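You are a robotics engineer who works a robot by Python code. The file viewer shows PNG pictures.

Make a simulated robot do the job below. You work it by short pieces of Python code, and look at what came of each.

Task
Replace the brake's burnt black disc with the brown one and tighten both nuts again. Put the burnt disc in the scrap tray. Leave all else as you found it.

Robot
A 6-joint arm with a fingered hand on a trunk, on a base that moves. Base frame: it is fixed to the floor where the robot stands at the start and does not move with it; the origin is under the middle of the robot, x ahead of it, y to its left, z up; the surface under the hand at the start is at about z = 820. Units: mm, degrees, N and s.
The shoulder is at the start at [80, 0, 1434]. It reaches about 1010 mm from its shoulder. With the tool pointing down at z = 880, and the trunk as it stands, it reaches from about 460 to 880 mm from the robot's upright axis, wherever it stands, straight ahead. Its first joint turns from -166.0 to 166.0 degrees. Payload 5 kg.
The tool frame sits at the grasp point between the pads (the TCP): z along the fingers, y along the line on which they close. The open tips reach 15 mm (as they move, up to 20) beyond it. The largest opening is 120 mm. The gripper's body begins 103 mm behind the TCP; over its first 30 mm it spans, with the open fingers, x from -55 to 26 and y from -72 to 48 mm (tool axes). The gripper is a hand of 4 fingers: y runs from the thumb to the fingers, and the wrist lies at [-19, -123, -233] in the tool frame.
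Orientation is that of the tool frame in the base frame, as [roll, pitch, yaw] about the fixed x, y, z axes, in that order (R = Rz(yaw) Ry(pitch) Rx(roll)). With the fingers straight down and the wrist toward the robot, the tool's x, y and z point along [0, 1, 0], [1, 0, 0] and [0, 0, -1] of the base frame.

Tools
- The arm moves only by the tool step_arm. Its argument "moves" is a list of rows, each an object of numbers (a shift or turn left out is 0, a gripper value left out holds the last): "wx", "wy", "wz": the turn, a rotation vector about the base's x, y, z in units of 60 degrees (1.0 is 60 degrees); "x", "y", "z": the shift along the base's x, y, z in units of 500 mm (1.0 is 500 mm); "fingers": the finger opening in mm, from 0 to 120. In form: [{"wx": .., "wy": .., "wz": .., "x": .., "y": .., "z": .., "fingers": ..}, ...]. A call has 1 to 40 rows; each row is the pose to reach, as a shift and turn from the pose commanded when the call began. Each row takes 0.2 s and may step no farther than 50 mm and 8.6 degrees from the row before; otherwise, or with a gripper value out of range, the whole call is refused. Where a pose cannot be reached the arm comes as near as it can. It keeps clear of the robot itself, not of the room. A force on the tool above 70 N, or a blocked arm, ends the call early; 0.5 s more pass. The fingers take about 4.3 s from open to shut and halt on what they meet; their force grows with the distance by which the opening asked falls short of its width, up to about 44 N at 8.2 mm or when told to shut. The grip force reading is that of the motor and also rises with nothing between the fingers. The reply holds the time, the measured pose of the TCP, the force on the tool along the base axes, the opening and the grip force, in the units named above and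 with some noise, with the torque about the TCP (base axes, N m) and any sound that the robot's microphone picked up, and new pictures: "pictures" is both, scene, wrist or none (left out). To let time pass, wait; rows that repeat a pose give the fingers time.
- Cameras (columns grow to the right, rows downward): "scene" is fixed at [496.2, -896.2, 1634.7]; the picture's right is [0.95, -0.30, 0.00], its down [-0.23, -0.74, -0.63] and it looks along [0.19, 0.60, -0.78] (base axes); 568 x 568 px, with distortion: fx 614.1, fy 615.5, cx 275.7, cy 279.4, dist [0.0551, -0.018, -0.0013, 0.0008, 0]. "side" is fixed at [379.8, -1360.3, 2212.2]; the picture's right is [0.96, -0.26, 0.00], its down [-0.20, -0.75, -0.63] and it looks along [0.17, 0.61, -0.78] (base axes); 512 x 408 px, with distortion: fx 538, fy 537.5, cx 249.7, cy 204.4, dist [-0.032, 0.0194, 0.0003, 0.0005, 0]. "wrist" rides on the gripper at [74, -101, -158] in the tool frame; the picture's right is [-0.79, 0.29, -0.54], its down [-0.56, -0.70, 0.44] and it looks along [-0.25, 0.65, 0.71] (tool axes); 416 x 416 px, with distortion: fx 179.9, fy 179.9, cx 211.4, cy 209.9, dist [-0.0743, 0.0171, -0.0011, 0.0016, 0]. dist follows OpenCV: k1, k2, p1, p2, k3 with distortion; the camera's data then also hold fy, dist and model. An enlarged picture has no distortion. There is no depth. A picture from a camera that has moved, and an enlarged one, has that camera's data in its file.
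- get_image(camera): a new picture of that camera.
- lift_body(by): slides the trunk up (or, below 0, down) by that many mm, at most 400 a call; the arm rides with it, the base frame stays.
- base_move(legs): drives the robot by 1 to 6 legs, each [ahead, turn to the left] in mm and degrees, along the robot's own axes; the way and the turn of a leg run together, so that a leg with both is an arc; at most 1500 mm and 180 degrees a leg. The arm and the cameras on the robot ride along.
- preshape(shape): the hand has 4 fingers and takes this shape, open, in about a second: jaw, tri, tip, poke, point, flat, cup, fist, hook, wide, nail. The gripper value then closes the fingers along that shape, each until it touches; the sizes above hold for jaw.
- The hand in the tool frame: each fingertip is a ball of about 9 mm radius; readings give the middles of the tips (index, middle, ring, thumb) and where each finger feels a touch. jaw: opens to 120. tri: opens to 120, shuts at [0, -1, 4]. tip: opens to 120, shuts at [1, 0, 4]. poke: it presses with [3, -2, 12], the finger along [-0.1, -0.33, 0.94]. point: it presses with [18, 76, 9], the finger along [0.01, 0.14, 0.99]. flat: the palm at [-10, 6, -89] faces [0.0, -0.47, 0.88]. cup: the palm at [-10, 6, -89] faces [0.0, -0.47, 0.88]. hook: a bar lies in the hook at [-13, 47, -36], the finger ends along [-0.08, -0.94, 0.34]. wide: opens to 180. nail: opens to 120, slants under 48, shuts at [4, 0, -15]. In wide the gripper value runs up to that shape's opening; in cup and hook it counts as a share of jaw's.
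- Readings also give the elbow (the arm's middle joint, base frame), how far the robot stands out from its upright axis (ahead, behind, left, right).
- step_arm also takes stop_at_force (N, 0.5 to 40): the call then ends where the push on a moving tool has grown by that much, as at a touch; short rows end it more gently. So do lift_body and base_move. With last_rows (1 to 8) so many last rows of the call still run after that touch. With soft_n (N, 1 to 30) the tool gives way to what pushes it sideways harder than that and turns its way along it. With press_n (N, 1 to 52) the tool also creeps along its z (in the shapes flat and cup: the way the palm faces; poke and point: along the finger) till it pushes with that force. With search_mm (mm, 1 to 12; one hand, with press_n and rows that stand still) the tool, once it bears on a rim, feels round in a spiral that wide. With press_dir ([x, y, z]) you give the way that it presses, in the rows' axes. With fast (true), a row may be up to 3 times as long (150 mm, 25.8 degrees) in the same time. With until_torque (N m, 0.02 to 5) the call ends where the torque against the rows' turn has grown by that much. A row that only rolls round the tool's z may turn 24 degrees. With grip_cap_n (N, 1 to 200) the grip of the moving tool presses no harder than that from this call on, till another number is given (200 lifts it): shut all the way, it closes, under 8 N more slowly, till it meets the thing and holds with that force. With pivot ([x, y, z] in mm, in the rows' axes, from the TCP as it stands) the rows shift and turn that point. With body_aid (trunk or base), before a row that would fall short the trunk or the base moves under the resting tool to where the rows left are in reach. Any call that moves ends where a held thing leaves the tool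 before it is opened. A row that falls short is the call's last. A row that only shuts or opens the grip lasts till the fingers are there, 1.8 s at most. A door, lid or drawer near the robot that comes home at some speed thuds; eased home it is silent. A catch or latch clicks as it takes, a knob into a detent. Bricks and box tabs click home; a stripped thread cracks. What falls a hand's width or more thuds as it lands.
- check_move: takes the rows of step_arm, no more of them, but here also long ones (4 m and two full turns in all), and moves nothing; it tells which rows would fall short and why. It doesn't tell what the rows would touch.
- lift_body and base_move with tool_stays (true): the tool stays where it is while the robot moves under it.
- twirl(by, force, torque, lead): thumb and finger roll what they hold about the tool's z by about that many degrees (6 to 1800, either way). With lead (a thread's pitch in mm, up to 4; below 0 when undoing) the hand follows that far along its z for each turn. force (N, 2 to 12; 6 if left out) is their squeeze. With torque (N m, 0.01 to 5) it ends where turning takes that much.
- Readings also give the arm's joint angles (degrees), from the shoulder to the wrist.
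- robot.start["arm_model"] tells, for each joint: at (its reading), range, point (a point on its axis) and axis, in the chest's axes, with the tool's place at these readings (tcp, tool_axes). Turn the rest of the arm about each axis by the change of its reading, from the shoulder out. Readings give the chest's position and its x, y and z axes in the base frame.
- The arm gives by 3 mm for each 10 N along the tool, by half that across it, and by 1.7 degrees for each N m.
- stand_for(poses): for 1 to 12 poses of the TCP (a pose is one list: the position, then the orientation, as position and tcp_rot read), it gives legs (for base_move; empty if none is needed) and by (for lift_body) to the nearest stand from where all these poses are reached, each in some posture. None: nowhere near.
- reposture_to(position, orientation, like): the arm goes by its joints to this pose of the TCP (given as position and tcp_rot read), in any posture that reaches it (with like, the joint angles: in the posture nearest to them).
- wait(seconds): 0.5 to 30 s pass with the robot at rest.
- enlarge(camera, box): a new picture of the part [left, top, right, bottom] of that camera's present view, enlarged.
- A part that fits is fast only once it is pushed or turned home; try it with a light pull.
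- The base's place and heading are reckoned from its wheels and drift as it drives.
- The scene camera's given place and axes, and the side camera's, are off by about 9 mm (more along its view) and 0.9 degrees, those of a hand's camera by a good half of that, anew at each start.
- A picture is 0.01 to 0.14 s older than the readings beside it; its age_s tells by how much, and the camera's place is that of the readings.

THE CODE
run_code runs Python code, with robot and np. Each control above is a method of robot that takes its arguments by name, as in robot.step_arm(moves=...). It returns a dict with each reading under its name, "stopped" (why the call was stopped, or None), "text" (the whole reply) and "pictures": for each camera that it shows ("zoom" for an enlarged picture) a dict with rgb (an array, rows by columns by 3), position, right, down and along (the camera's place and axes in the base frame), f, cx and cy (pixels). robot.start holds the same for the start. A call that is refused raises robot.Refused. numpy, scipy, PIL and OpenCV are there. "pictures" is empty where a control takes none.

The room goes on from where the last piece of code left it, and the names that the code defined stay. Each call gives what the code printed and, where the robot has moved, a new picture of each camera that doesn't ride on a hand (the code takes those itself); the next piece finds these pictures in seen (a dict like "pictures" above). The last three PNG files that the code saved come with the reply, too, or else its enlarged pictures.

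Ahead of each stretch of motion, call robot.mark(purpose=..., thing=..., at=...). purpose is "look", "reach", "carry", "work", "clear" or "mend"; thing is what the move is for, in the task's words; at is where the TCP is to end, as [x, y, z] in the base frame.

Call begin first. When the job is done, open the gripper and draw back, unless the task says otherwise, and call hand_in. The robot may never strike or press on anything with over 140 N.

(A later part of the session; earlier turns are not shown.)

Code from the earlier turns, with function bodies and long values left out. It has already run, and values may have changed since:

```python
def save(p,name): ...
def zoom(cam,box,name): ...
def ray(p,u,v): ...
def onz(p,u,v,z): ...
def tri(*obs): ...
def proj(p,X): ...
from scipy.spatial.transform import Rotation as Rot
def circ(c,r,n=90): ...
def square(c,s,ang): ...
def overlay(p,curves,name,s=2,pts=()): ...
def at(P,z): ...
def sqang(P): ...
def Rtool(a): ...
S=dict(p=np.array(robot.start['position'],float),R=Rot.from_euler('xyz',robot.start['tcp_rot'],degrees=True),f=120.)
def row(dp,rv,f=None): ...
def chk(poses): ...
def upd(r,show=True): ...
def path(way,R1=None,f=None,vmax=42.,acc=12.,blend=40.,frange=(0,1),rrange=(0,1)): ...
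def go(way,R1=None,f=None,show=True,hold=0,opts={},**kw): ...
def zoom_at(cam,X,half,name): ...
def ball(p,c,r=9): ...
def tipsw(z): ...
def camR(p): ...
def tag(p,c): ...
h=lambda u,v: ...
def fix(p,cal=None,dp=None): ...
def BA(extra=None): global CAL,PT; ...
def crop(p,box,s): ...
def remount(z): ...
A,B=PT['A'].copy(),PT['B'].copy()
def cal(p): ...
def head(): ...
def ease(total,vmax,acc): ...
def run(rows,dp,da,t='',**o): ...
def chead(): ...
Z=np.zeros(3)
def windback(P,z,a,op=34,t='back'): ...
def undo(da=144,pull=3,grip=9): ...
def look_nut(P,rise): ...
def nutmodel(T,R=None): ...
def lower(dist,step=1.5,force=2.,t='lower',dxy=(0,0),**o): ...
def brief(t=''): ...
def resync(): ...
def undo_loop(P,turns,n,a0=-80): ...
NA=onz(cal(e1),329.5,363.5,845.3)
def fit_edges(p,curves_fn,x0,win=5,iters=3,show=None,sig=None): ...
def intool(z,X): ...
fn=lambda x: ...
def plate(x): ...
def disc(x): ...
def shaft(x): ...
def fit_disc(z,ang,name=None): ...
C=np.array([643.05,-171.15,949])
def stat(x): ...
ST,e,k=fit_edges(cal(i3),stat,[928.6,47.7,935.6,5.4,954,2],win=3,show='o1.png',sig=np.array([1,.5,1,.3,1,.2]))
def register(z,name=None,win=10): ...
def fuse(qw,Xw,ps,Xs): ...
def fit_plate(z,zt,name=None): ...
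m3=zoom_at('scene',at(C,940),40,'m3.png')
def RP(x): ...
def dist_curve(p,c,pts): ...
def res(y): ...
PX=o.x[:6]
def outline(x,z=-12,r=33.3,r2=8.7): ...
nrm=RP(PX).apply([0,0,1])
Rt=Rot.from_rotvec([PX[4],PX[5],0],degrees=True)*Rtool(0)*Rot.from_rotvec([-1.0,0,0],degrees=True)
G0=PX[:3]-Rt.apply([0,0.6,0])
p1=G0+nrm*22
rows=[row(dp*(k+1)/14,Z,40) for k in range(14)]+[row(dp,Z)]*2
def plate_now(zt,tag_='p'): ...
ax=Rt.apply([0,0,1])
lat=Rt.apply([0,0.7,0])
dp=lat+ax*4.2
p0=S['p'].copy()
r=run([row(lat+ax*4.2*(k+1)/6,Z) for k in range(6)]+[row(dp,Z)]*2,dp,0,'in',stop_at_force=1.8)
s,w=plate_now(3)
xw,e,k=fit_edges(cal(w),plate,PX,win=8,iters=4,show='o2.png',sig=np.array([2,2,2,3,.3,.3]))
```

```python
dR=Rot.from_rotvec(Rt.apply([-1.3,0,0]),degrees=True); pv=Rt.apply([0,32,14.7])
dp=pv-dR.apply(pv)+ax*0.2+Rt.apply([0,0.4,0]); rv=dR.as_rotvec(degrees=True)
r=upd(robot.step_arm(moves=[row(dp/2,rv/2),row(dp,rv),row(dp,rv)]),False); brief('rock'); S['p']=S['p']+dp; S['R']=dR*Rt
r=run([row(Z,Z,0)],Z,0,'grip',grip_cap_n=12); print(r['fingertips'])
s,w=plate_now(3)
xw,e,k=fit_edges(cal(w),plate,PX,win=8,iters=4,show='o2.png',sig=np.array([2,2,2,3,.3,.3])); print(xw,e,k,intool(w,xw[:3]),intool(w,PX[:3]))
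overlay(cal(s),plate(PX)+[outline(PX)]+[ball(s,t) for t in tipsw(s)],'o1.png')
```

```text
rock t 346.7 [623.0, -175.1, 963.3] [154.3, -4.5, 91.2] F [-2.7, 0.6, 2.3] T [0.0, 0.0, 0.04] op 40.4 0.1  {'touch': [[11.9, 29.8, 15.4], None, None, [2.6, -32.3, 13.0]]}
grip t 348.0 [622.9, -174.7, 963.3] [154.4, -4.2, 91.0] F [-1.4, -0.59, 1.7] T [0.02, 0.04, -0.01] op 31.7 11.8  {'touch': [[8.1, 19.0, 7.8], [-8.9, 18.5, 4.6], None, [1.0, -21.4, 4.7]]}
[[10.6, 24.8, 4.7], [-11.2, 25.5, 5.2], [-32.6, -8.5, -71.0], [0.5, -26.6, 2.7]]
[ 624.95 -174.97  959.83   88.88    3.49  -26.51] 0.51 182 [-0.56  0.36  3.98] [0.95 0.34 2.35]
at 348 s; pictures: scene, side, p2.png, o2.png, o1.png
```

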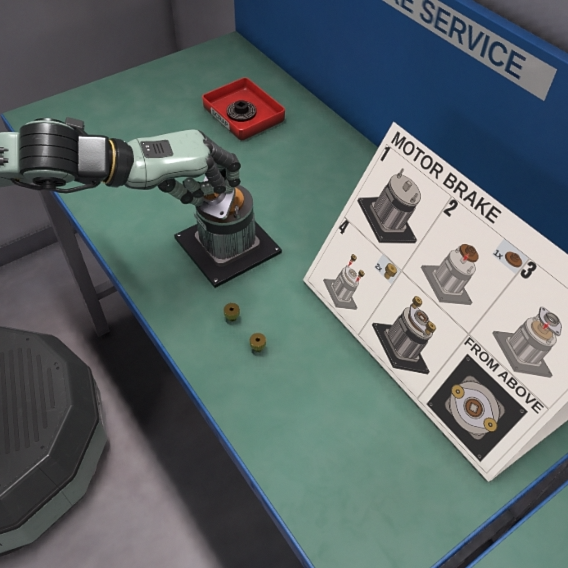

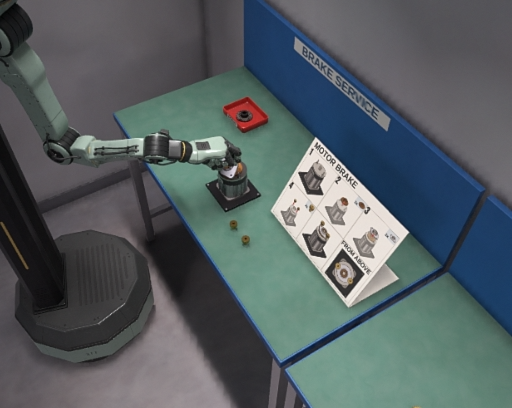

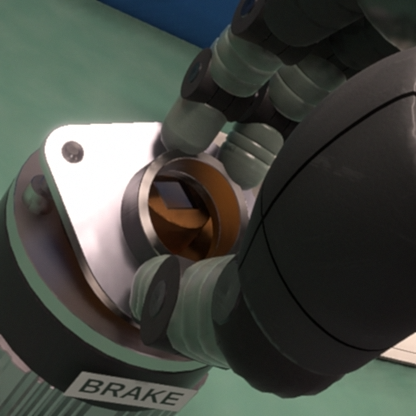

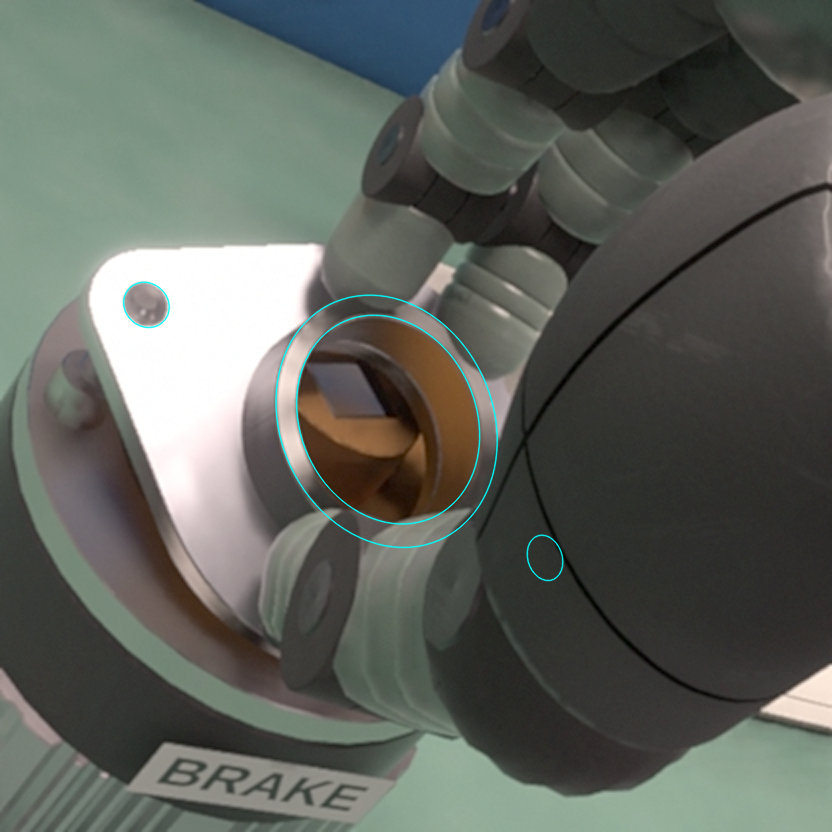

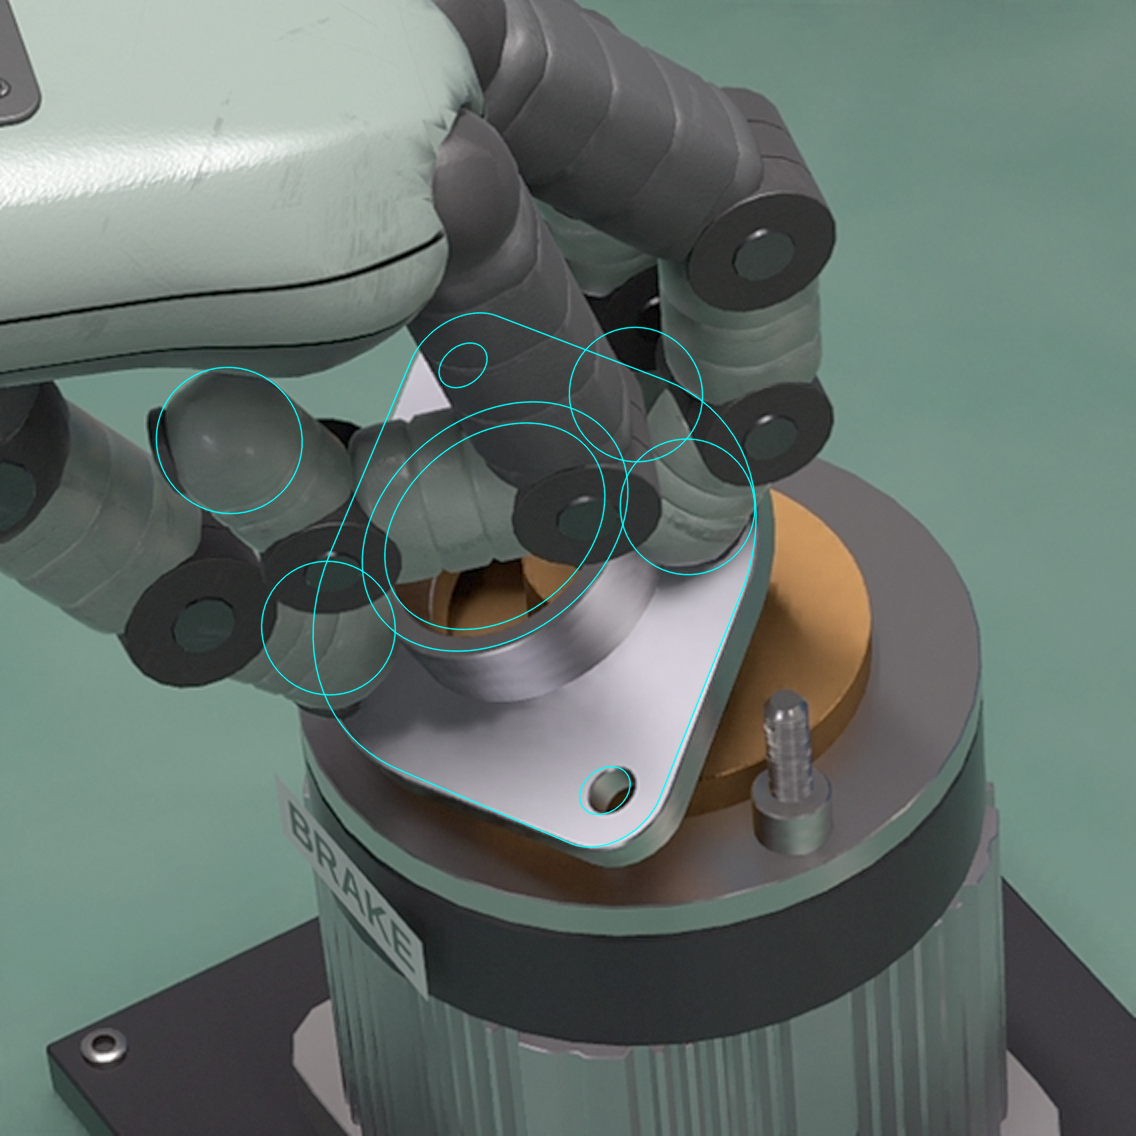

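```python
P0=np.array([624.4,-173.8,961.2,88.7,4.3,-24.5]); hA=np.array([40,0,-16.7])
a0=P0[:3]+RP(P0).apply(hA); a1=at(A,956.5)
tcp_in_plate=RP(P0).inv().apply(-S['R'].apply([-0.3,0.8,3.2]))
tcp0=P0[:3]+RP(P0).apply(tcp_in_plate)
sm=lambda u:(lambda v:v*v*(3-2*v))(np.clip(u,0,1))
rows=[];N=15
for k in range(1,N+1):
    u=k/N; x=P0.copy(); x[4:]*=1-sm((u-0.12)/0.6); x[3]+=(106.9-P0[3])*sm((u-0.45)/0.55)
    a=a0+(a1-a0)*sm(u/0.35); R=RP(x); T=a-R.apply(hA); tcp=T+R.apply(tcp_in_plate); dR=R*RP(P0).inv()
    rows.append(row(tcp-tcp0,dR.as_rotvec(degrees=True)))
    print(k,tcp,'studB in plate',R.inv().apply(at(B,952.7)-T),'hub max z in plate',round(R.inv().apply(circ(at(C,949),14.9)-T)[:,2].max(),1))
r=upd(robot.step_arm(moves=rows+[rows[-1]],stop_at_force=8),False); brief('level'); print(r['fingertips'])
if r['stopped']: S['p']=S['pm'].copy(); S['R']=S['Rm']
else: S['p']=S['p']+tcp-tcp0; S['R']=dR*S['R']
s,w=plate_now(3)
xw=fit_plate(w,3.5,'o2.png')
xs,e,k=fit_edges(cal(s),plate,[*xw[:2]+[.5,0],xw[2],xw[3],0,0],win=8,iters=4,show='o1.png',sig=np.array([5,5,.01,3,1,1])); print(xs,e,k)
```

```text
1 [ 622.3  -173.73  964.44] studB in plate [-35.91 -25.18 -18.32] hub max z in plate -13.3
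2 [ 622.31 -173.73  966.1 ] studB in plate [-36.04 -24.5  -19.81] hub max z in plate -14.8
3 [ 622.61 -173.67  968.44] studB in plate [-36.19 -23.77 -21.47] hub max z in plate -16.9
4 [ 623.27 -173.56  970.92] studB in plate [-36.28 -23.33 -22.77] hub max z in plate -19.1
5 [ 624.22 -173.39  972.79] studB in plate [-36.27 -23.38 -23.2 ] hub max z in plate -20.7
6 [ 625.37 -173.19  973.79] studB in plate [-36.19 -23.8  -22.67] hub max z in plate -21.6
7 [ 626.66 -172.97  974.69] studB in plate [-36.13 -24.13 -22.05] hub max z in plate -22.4
8 [ 628.63 -172.78  975.51] studB in plate [-36.51 -23.03 -21.44] hub max z in plate -23.1
9 [ 631.19 -172.6   976.08] studB in plate [-37.3  -20.32 -20.93] hub max z in plate -23.7
10 [ 633.91 -172.4   976.34] studB in plate [-38.23 -16.49 -20.59] hub max z in plate -24.1
11 [ 636.35 -172.16  976.39] studB in plate [-39.04 -12.05 -20.5 ] hub max z in plate -24.2
12 [ 638.56 -171.83  976.39] studB in plate [-39.59  -7.59 -20.5 ] hub max z in plate -24.2
13 [ 640.44 -171.44  976.39] studB in plate [-39.86  -3.72 -20.5 ] hub max z in plate -24.2
14 [ 641.76 -171.11  976.39] studB in plate [-39.94  -1.   -20.5 ] hub max z in plate -24.2
15 [ 642.25 -170.98  976.39] studB in plate [-39.95   0.03 -20.5 ] hub max z in plate -24.2
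level t 351.4 [644.5, -171.9, 975.5] [178.9, -0.3, 108.2] F [-0.3, -0.6, -2.3] T [0.02, -0.01, -0.06] op 32.4 11.9  {'touch': [[8.2, 17.8, 5.2], [-9.3, 18.0, 5.4], None, [1.6, -19.7, 3.9]]}
[[10.6, 24.8, 4.7], [-10.9, 23.5, 5.3], [-32.8, -4.2, -77.3], [0.5, -26.6, 2.7]]
[ 644.63 -171.83  971.12  104.84    0.19   -1.43] 0.43 164 [0.   0.06 4.39]
[ 643.4  -169.91  971.12  104.93    0.69   -1.4 ] 0.34 214
at 351 s; pictures: scene, side, p2.png, o2.png, o1.png
```

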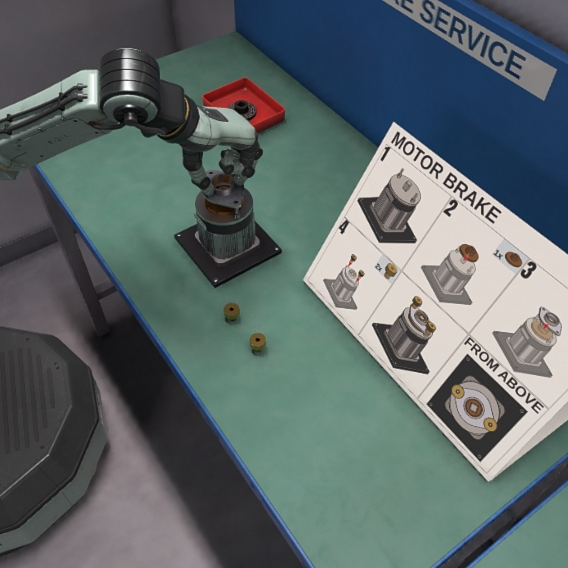

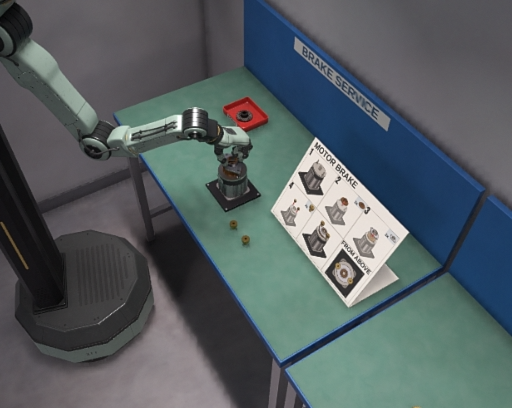

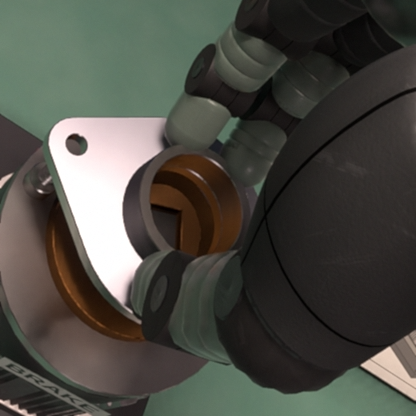

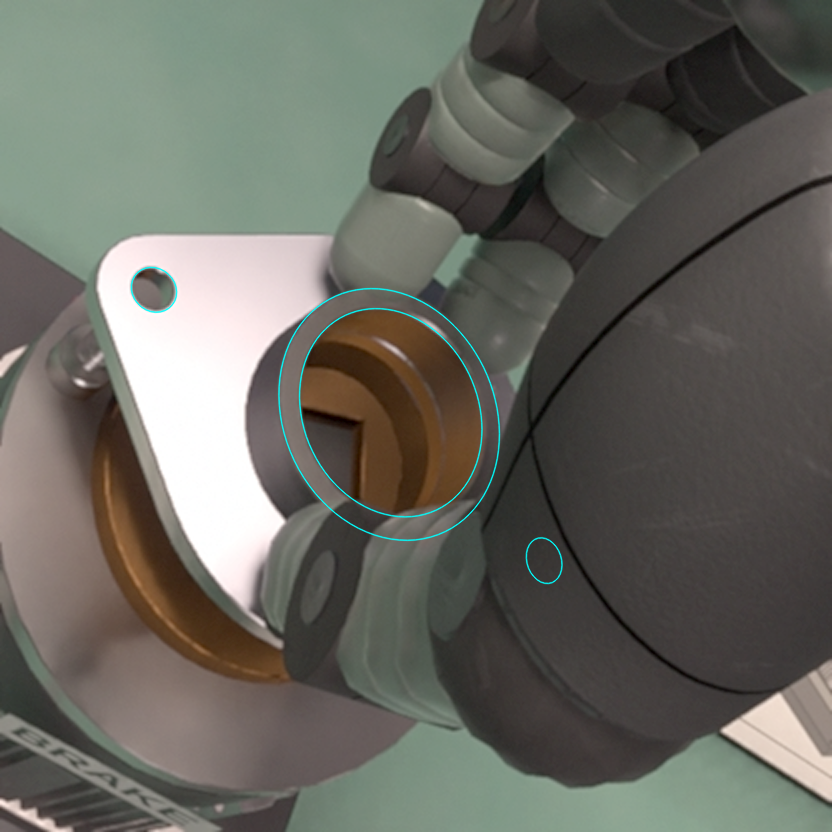

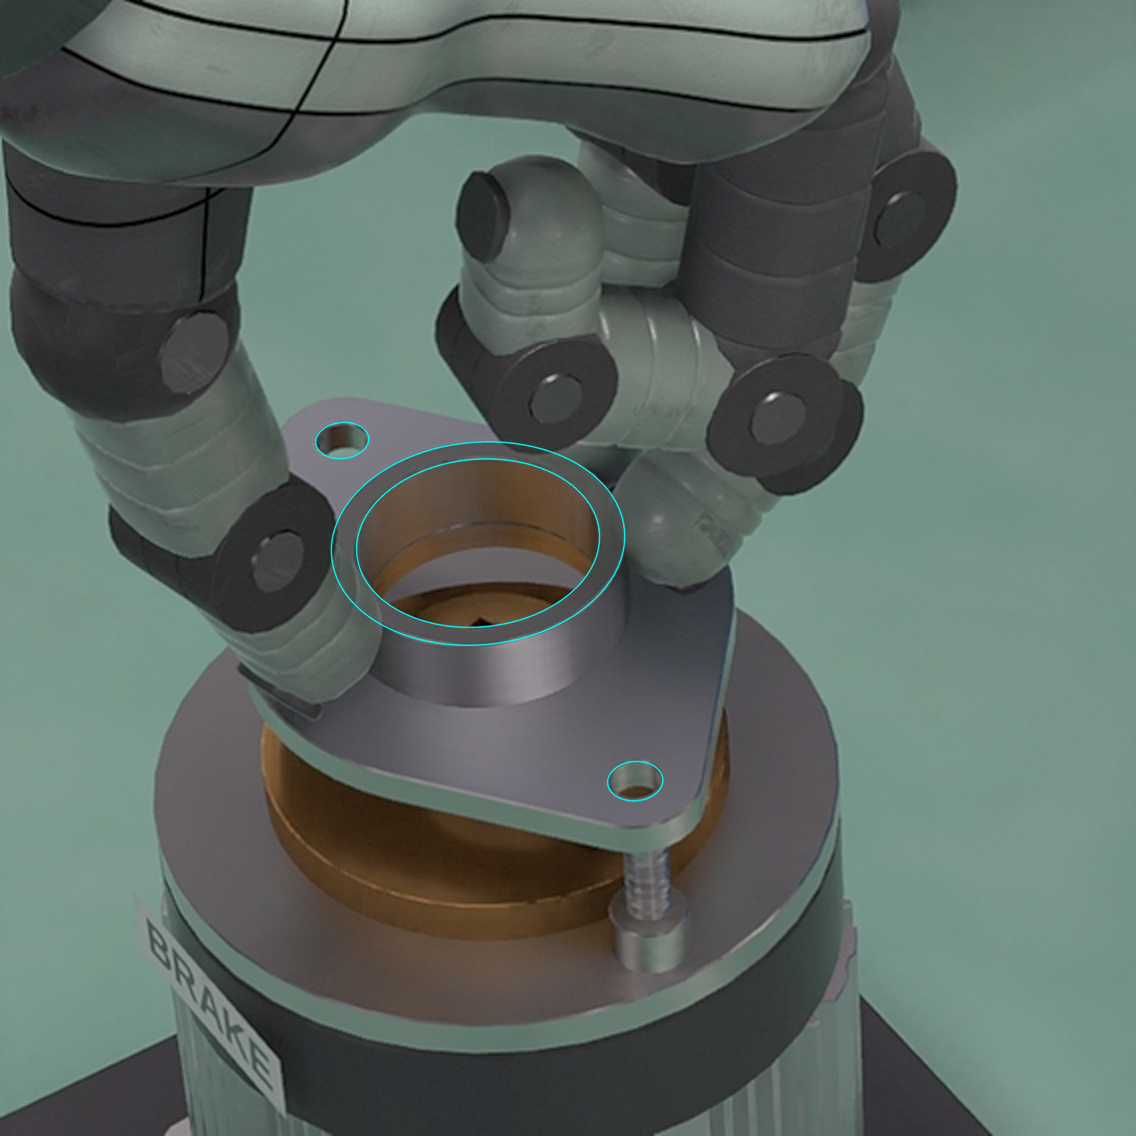

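```python
DX,e,k=fit_edges(cal(m3),disc,[643.1,-171.1,949,37,0.5,0],win=3,sig=np.array([1,1,.01,3,.5,.5])); print(DX)
p=cal(w)
def vis(d):
    cs=disc(DX); st=stat(ST)
    return [cs[0][0:22]+d,cs[1][33:58]+d,cs[5]+d,cs[4]+d,st[0][38:85]+d,st[1][10:28]+d]
d,e,k=fit_edges(p,vis,[1,-1,0],win=10,iters=4,show='o2.png',sig=np.array([2,2,2.])); print(d,e,k)
q=dict(p); q['position']=p['position']-d
X,e=fuse(q,xw[:3]-d,cal(s),xs[:3]); print(X,e)
R=RP(xs); print('holes',X+R.apply([40,0,-16.7]),X+R.apply([-40,0,-16.7]),'studs',A,B)
print(fuse(q,xw[:3]-d+RP(xw).apply([40,0,-12]),cal(s),xs[:3]+R.apply([40,0,-12])))
```

```text
[ 643.19 -171.31  949.     36.66    0.63   -0.02]
[ 0.09 -0.78  0.56] 0.5 110
[ 643.34 -170.78  972.02] [0.1, 0.1]
holes [ 633.44 -131.93  955.54] [ 654.05 -209.23  955.11] studs [ 631.52 -132.71  965.49] [ 654.74 -209.22  965.47]
(array([ 633.22, -132.43,  960.55]), [0.1, 0.1])
at 351 s; pictures: o2.png
```

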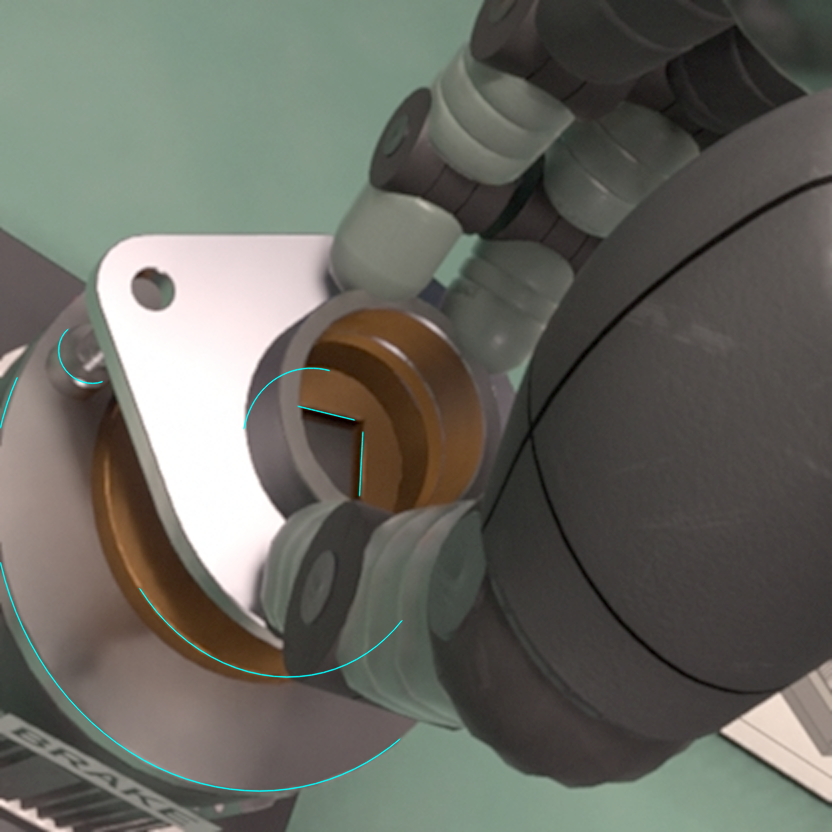

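```python
robot.mark(purpose='carry',thing='brake plate',at=[643,-171.5,956])
rv=np.array([-0.2,1.2,1.9]); lat=np.array([-0.2,-0.3,0]); p0=S['p'].copy()
zs=[0,-0.7,-2,-3.3,-4.6,-6,-8,-10.5,-13,-15.5,-17.5,-19,-20.5,-22]
r=upd(robot.step_arm(moves=[row(lat+[0,0,z],rv) for z in zs],stop_at_force=5),False); brief('lower'); print(r['fingertips'])
S['p']=p0+lat+[0,0,zs[-1]]; S['R']=Rot.from_rotvec(rv,degrees=True)*S['R']
if r['stopped']: resync()
s,w=plate_now(3)
xs,e,k=fit_edges(cal(s),plate,[643.1,-171,S['pm'][2]-3.5,106.9,0,0],win=8,iters=4,sig=np.array([.3,.01,5,3,1,1])); print(xs,e,k)
overlay(cal(s),plate([643.1,-171,952.7,106.9,0,0]),'o1.png')
```

```text
lower t 355.1 [643.5, -170.9, 954.5] [-179.7, -0.6, 110.2] F [0.3, -1.0, -1.8] T [-0.02, 0.01, 0.01] op 32.4 12.1 stopped in row 14: the force on the tool changed by as much as was asked; the commanded pose now lies on the r {'touch': [[8.7, 17.8, 4.8], [-9.4, 17.9, 5.0], None, [2.0, -20.2, 3.9]]}
[[10.6, 24.8, 4.7], [-10.0, 24.5, 3.8], [-32.8, -4.2, -77.3], [0.8, -26.9, 2.7]]
[ 642.8  -171.    952.53  106.64    0.24    0.04] 0.29 204
at 355 s; pictures: scene, side, p1.png, p2.png, o1.png
```

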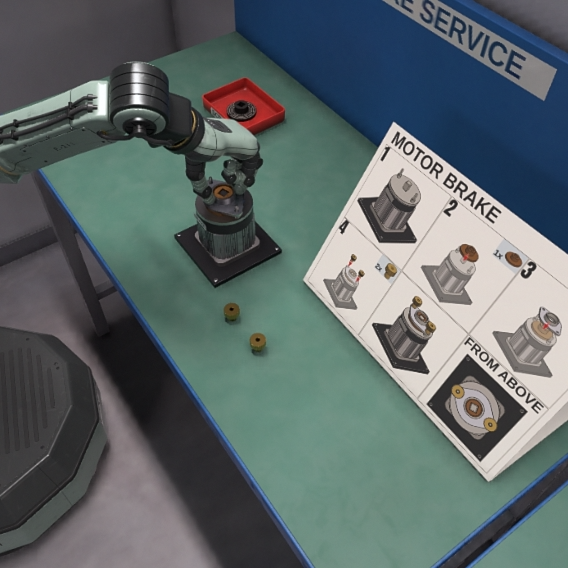

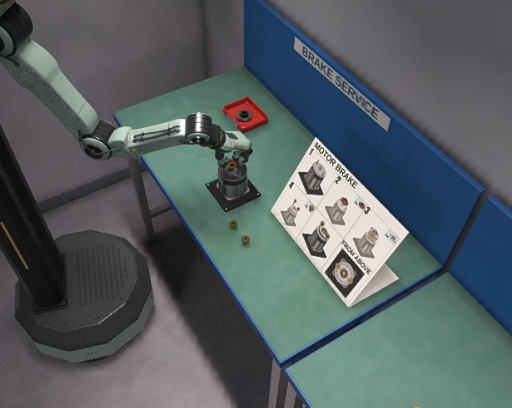

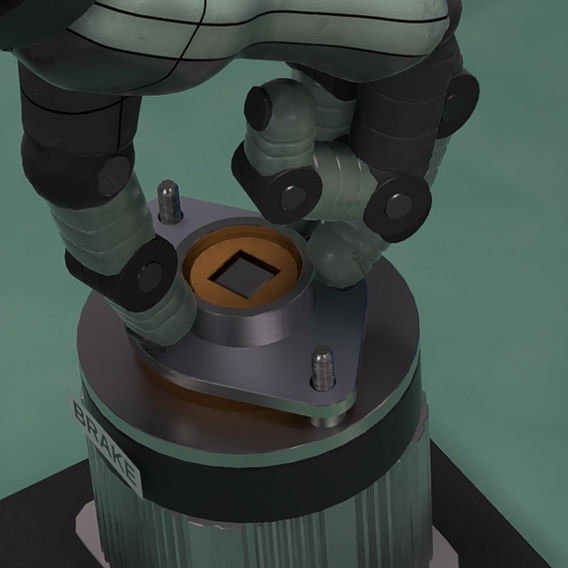

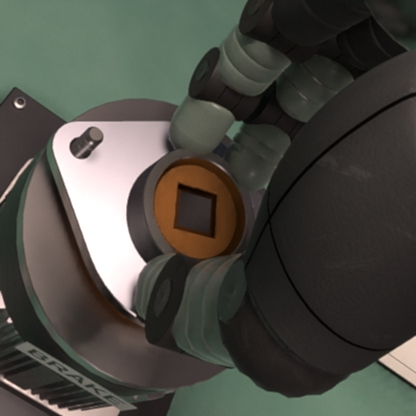

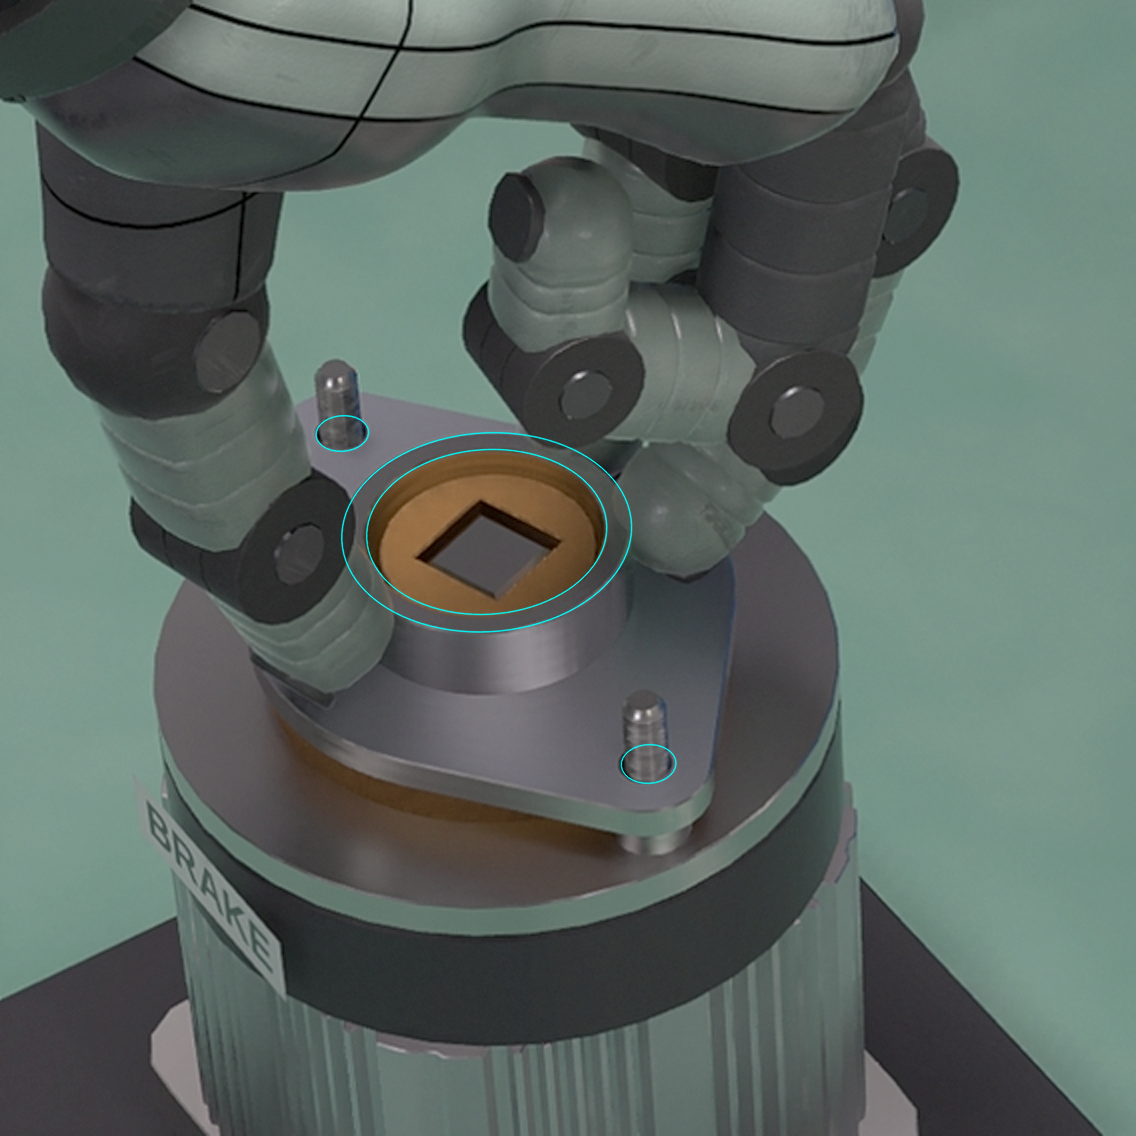

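```python
robot.mark(purpose='clear',thing='brake plate',at=[643,-171,1000])
run([row(Z,Z,44)],Z,0,'open')
S['R']=S['Rm']; S['p'][:2]=(S['p'][:2]+2*S['pm'][:2])/3
robot.mark(purpose='reach',thing='far nut',at=[632,-394,844.5])
G=NA-Rtool(17).apply([0.7,-0.5,0])
go([at(S['p'],1005),at(G,995),at(G,930)],Rtool(17),vmax=28,acc=6,blend=35,rrange=(0.15,1),show=False); brief('over')
upd(robot.preshape(shape='tip'),False); brief('tip')
dp=at(G,864)-S['p']; es=ease(1.0,0.085,0.03)
r=run([row(dp*u,Z,38) for u in es]+[row(dp,Z)],dp,0,'approach'); print(r['fingertips'])
def nut_top(x): return [circ(x,12.25),circ(x,3.4,40)]
def fit_nut(z,X0,name=None,sz=.01):
    x,e,k=fit_edges(cal(z),nut_top,X0,win=12,iters=5,sig=np.array([5,5,sz])); print(x,e,k,intool(z,x))
    if name: overlay(cal(z),nutmodel(x),name)
    return x
w=zoom_at('wrist',NA,42,'w.png'); x=fit_nut(w,NA,'o2.png')
s=zoom_at('scene',at(C,945),40,'s.png')
```

```text
open t 356.4 [643.5, -171.0, 954.5] [-179.8, -0.5, 110.2] F [-0.15, 0.17, 0.15] T [0.03, 0.0, 0.01] op 42.1 0.1  {'touch': [None, [-16.7, 27.9, 14.8], None, None]}
over t 359.7 [633.2, -394.4, 929.9] [-180.0, -0.1, 106.9] F [-0.7, 0.4, 0.8] T [-0.01, -0.03, -0.03] op 43.6 0.0  {}
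tip t 360.6 [633.1, -394.4, 930.2] [-180.0, -0.1, 106.9] F [-0.6, 0.6, 0.3] T [0.05, -0.03, -0.03] op 108.3 0.1  {}
approach t 363.8 [633.3, -394.1, 865.3] [-180.0, -0.1, 106.9] F [-0.3, -0.1, 0.8] T [0.03, -0.02, 0.0] op 37.5 0.0  {}
[[-0.2, 28.9, 3.7], [-11.5, -4.2, -55.0], [-33.1, -7.4, -64.3], [0.2, -28.9, 3.2]]
[ 631.44 -394.5   845.3 ] 0.77 119 [ 0.12 -1.9  20.  ]
at 364 s; pictures: scene, side, w.png, o2.png, s.png
```

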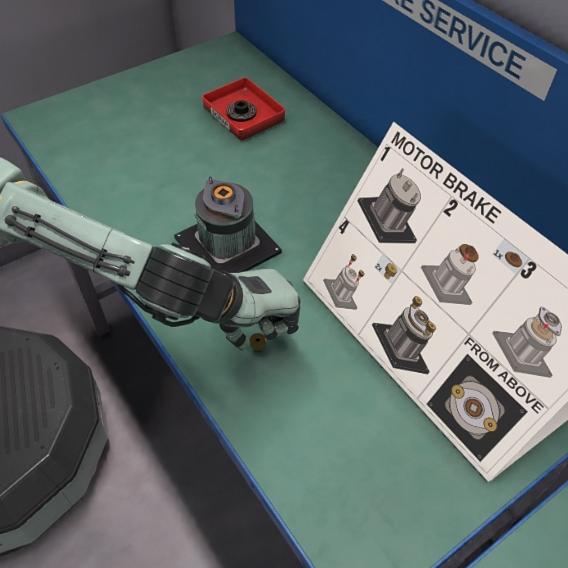

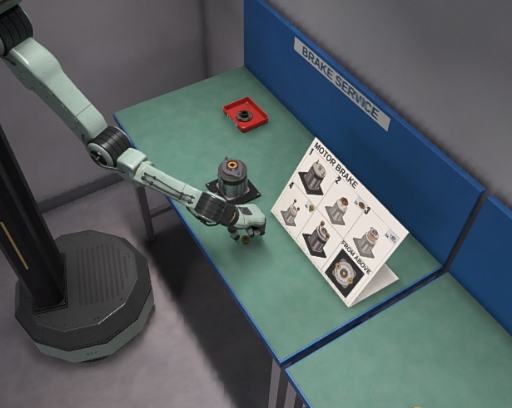

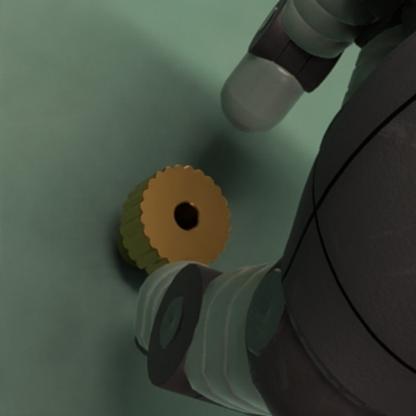

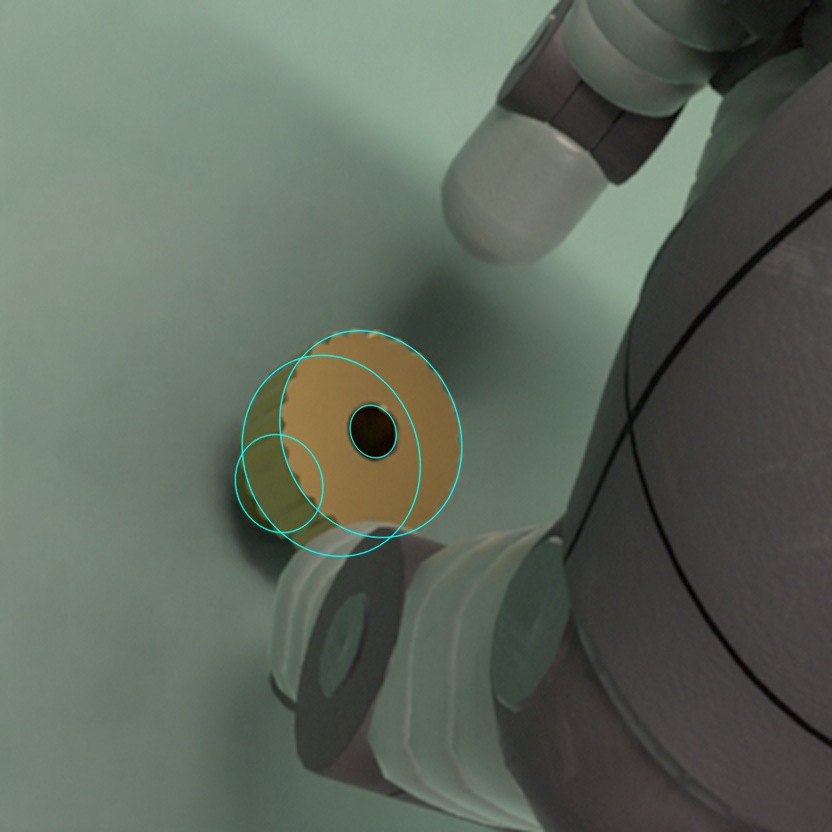

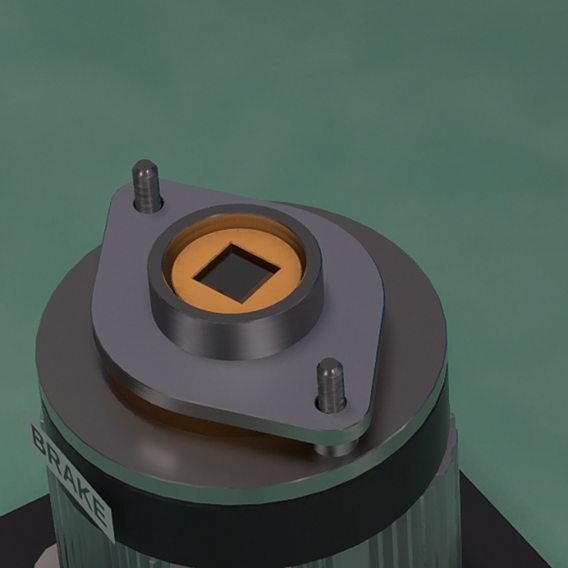

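```python
d=S['R'].apply([-0.3,-1.6,0]); dp=d+[0,0,-19.0]
run([row(d+[0,0,-19.0*u],Z) for u in ease(1,.25,.12)],dp,0,'down')
S['p'][:2]+=[1.0,0]
r=run([row(Z,Z,0)],Z,0,'grip',grip_cap_n=9); print(r['fingertips'])
w=zoom_at('wrist',NA,42,'w.png'); x=fit_nut(w,at(S['pm'],845.3)); off=intool(w,x)
t=r['touch']; assert t[0] and t[3] and abs(t[0][1]-t[3][1]-25.3)<3 and abs(off[2])<2.5
robot.mark(purpose='carry',thing='far nut',at=[631.5,-132.7,970])
G=A-Rtool(50).apply([off[0],off[1],0])
go([at(S['p'],1012),at(G,1012),at(G,983)],Rtool(50),vmax=26,acc=5,blend=32,rrange=(0.35,0.92),hold=2,show=False); brief('carry')
s=zoom_at('scene',at(A,965),40,'s.png'); w=zoom_at('wrist',at(A,965),50,'w.png')
x=fit_nut(w,S['pm']+S['Rm'].apply(off),'o2.png')
```

```text
down t 365.3 [630.7, -394.2, 845.6] [-180.0, -0.1, 106.9] F [-1.0, 0.9, -0.1] T [0.0, 0.04, 0.0] op 37.5 0.0  {}
grip t 366.8 [630.5, -393.9, 845.3] [-180.0, -0.1, 106.9] F [-0.07, 0.06, -0.06] T [0.0, -0.02, 0.02] op 20.1 9.1  {'touch': [[2.7, 12.4, 4.6], None, None, [-1.1, -13.3, 3.0]]}
[[0.5, 17.7, 4.7], [-11.0, -4.0, -61.4], [-33.0, -7.4, -71.4], [0.3, -21.0, 3.2]]
[ 629.05 -394.51  845.3 ] 0.69 109 [-0.16 -1.56 -0.  ]
carry t 371.8 [630.3, -130.7, 983.6] [179.7, -0.3, 139.9] F [-0.05, 0.36, -0.6] T [0.02, 0.01, 0.02] op 18.6 9.5  {'touch': [[1.8, 12.0, 4.8], None, None, [0.8, -13.0, 4.3]]}
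[ 628.66 -132.    983.59] 0.61 102 [ 0.41 -2.05  0.  ]
at 372 s; pictures: scene, side, s.png, w.png, o2.png
```

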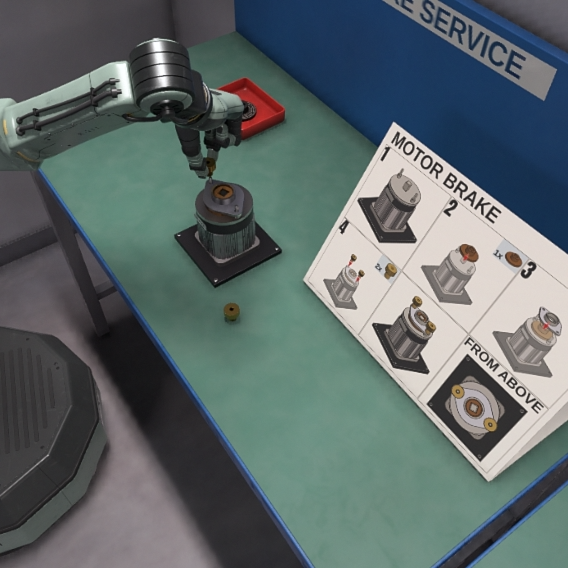

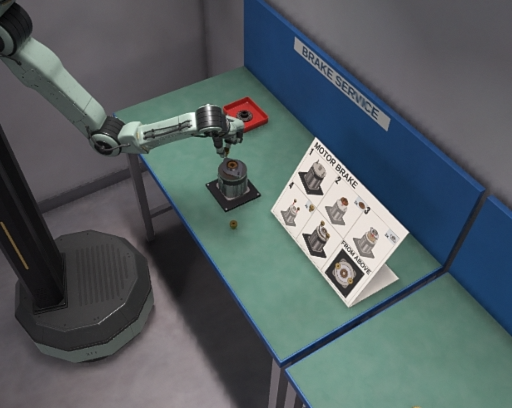

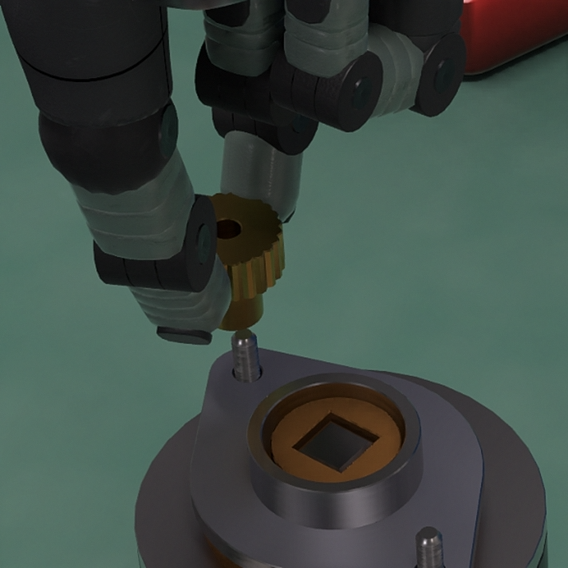

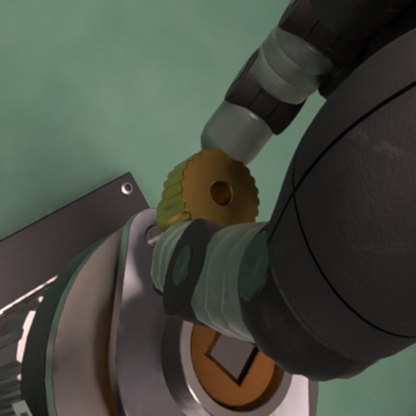

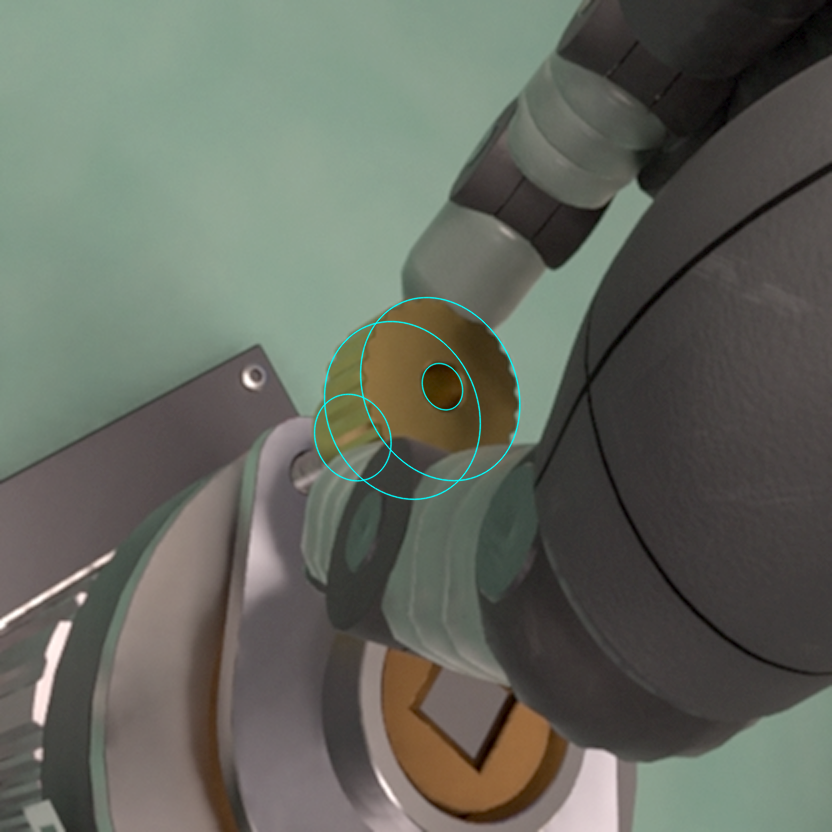

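```python
def reg_sq(w,name=None):
    p=cal(w)
    f=lambda d:[c+d for c in [disc(DX)[0]]+disc(DX)[2:]]
    d,e,k=fit_edges(p,f,[0,0,0],win=9,iters=5,show=name,sig=np.array([1,1,.6])); print('reg',d,e,k)
    q=dict(p); q['position']=p['position']-d; return q,d
q,d=reg_sq(w)
X,e=tri((q,*proj(cal(w),x)[0]),(cal(s),227.5,229)); print(X,e,'stud',A, 'cmd',S['p'])
overlay(cal(s),nutmodel(X)+[circ(at(A,952.65),1.9)],'o1.png'); overlay(q,nutmodel(X)+disc(DX)+[circ(at(A,952.65),1.9),circ(PT['s4'],3)],'o2.png')
```

```text
reg [-1.9  -0.05  0.75] 0.26 99
[ 630.43 -131.94  983.4 ] [0.2, 0.2] stud [ 631.52 -132.71  965.49] cmd [ 632.41 -131.41  983.  ]
at 372 s; pictures: o1.png, o2.png
```

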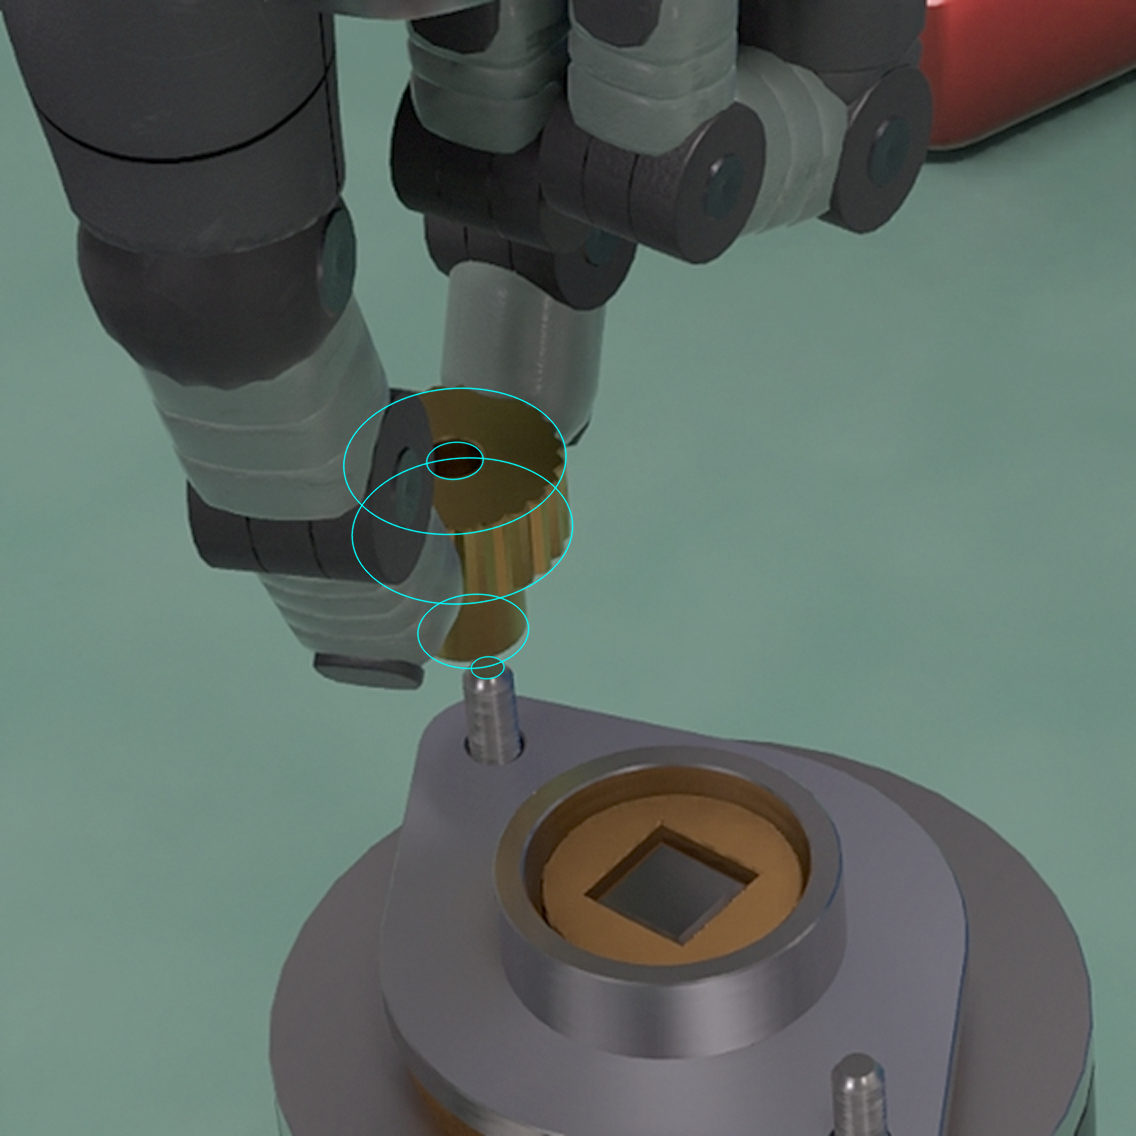

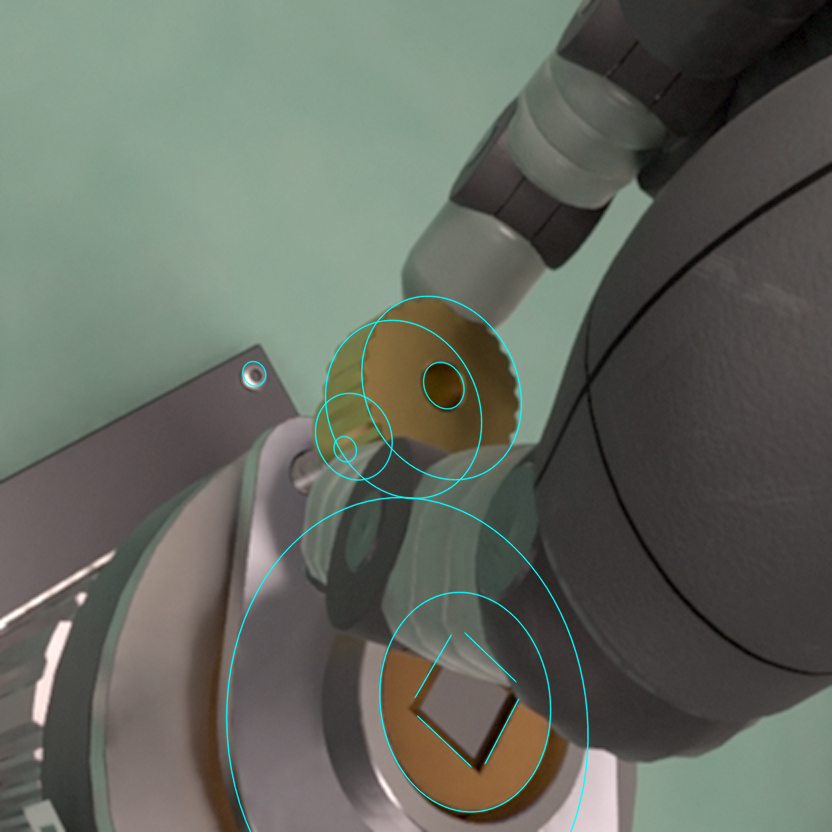

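```python
r=lower(17,1.3,3.5,dxy=(1.25,-1.15))
s=zoom_at('scene',at(A,965),40,'s.png'); w=zoom_at('wrist',at(A,965),50,'w.png')
overlay(cal(s),nutmodel(A+[0,0,4]),'o1.png')
```

```text
lower t 375.4 [632.4, -132.5, 969.0] [179.7, -0.2, 139.9] F [0.5, 0.0, 1.3] T [-0.02, -0.04, -0.04] op 20.8 9.1 stopped in row 14: the force on the tool changed by as much as was asked; the commanded pose now lies on the r {'touch': [[2.1, 11.7, 5.2], None, None, [0.2, -13.5, 2.8]]}
at 375 s; pictures: scene, side, s.png, w.png, o1.png
```

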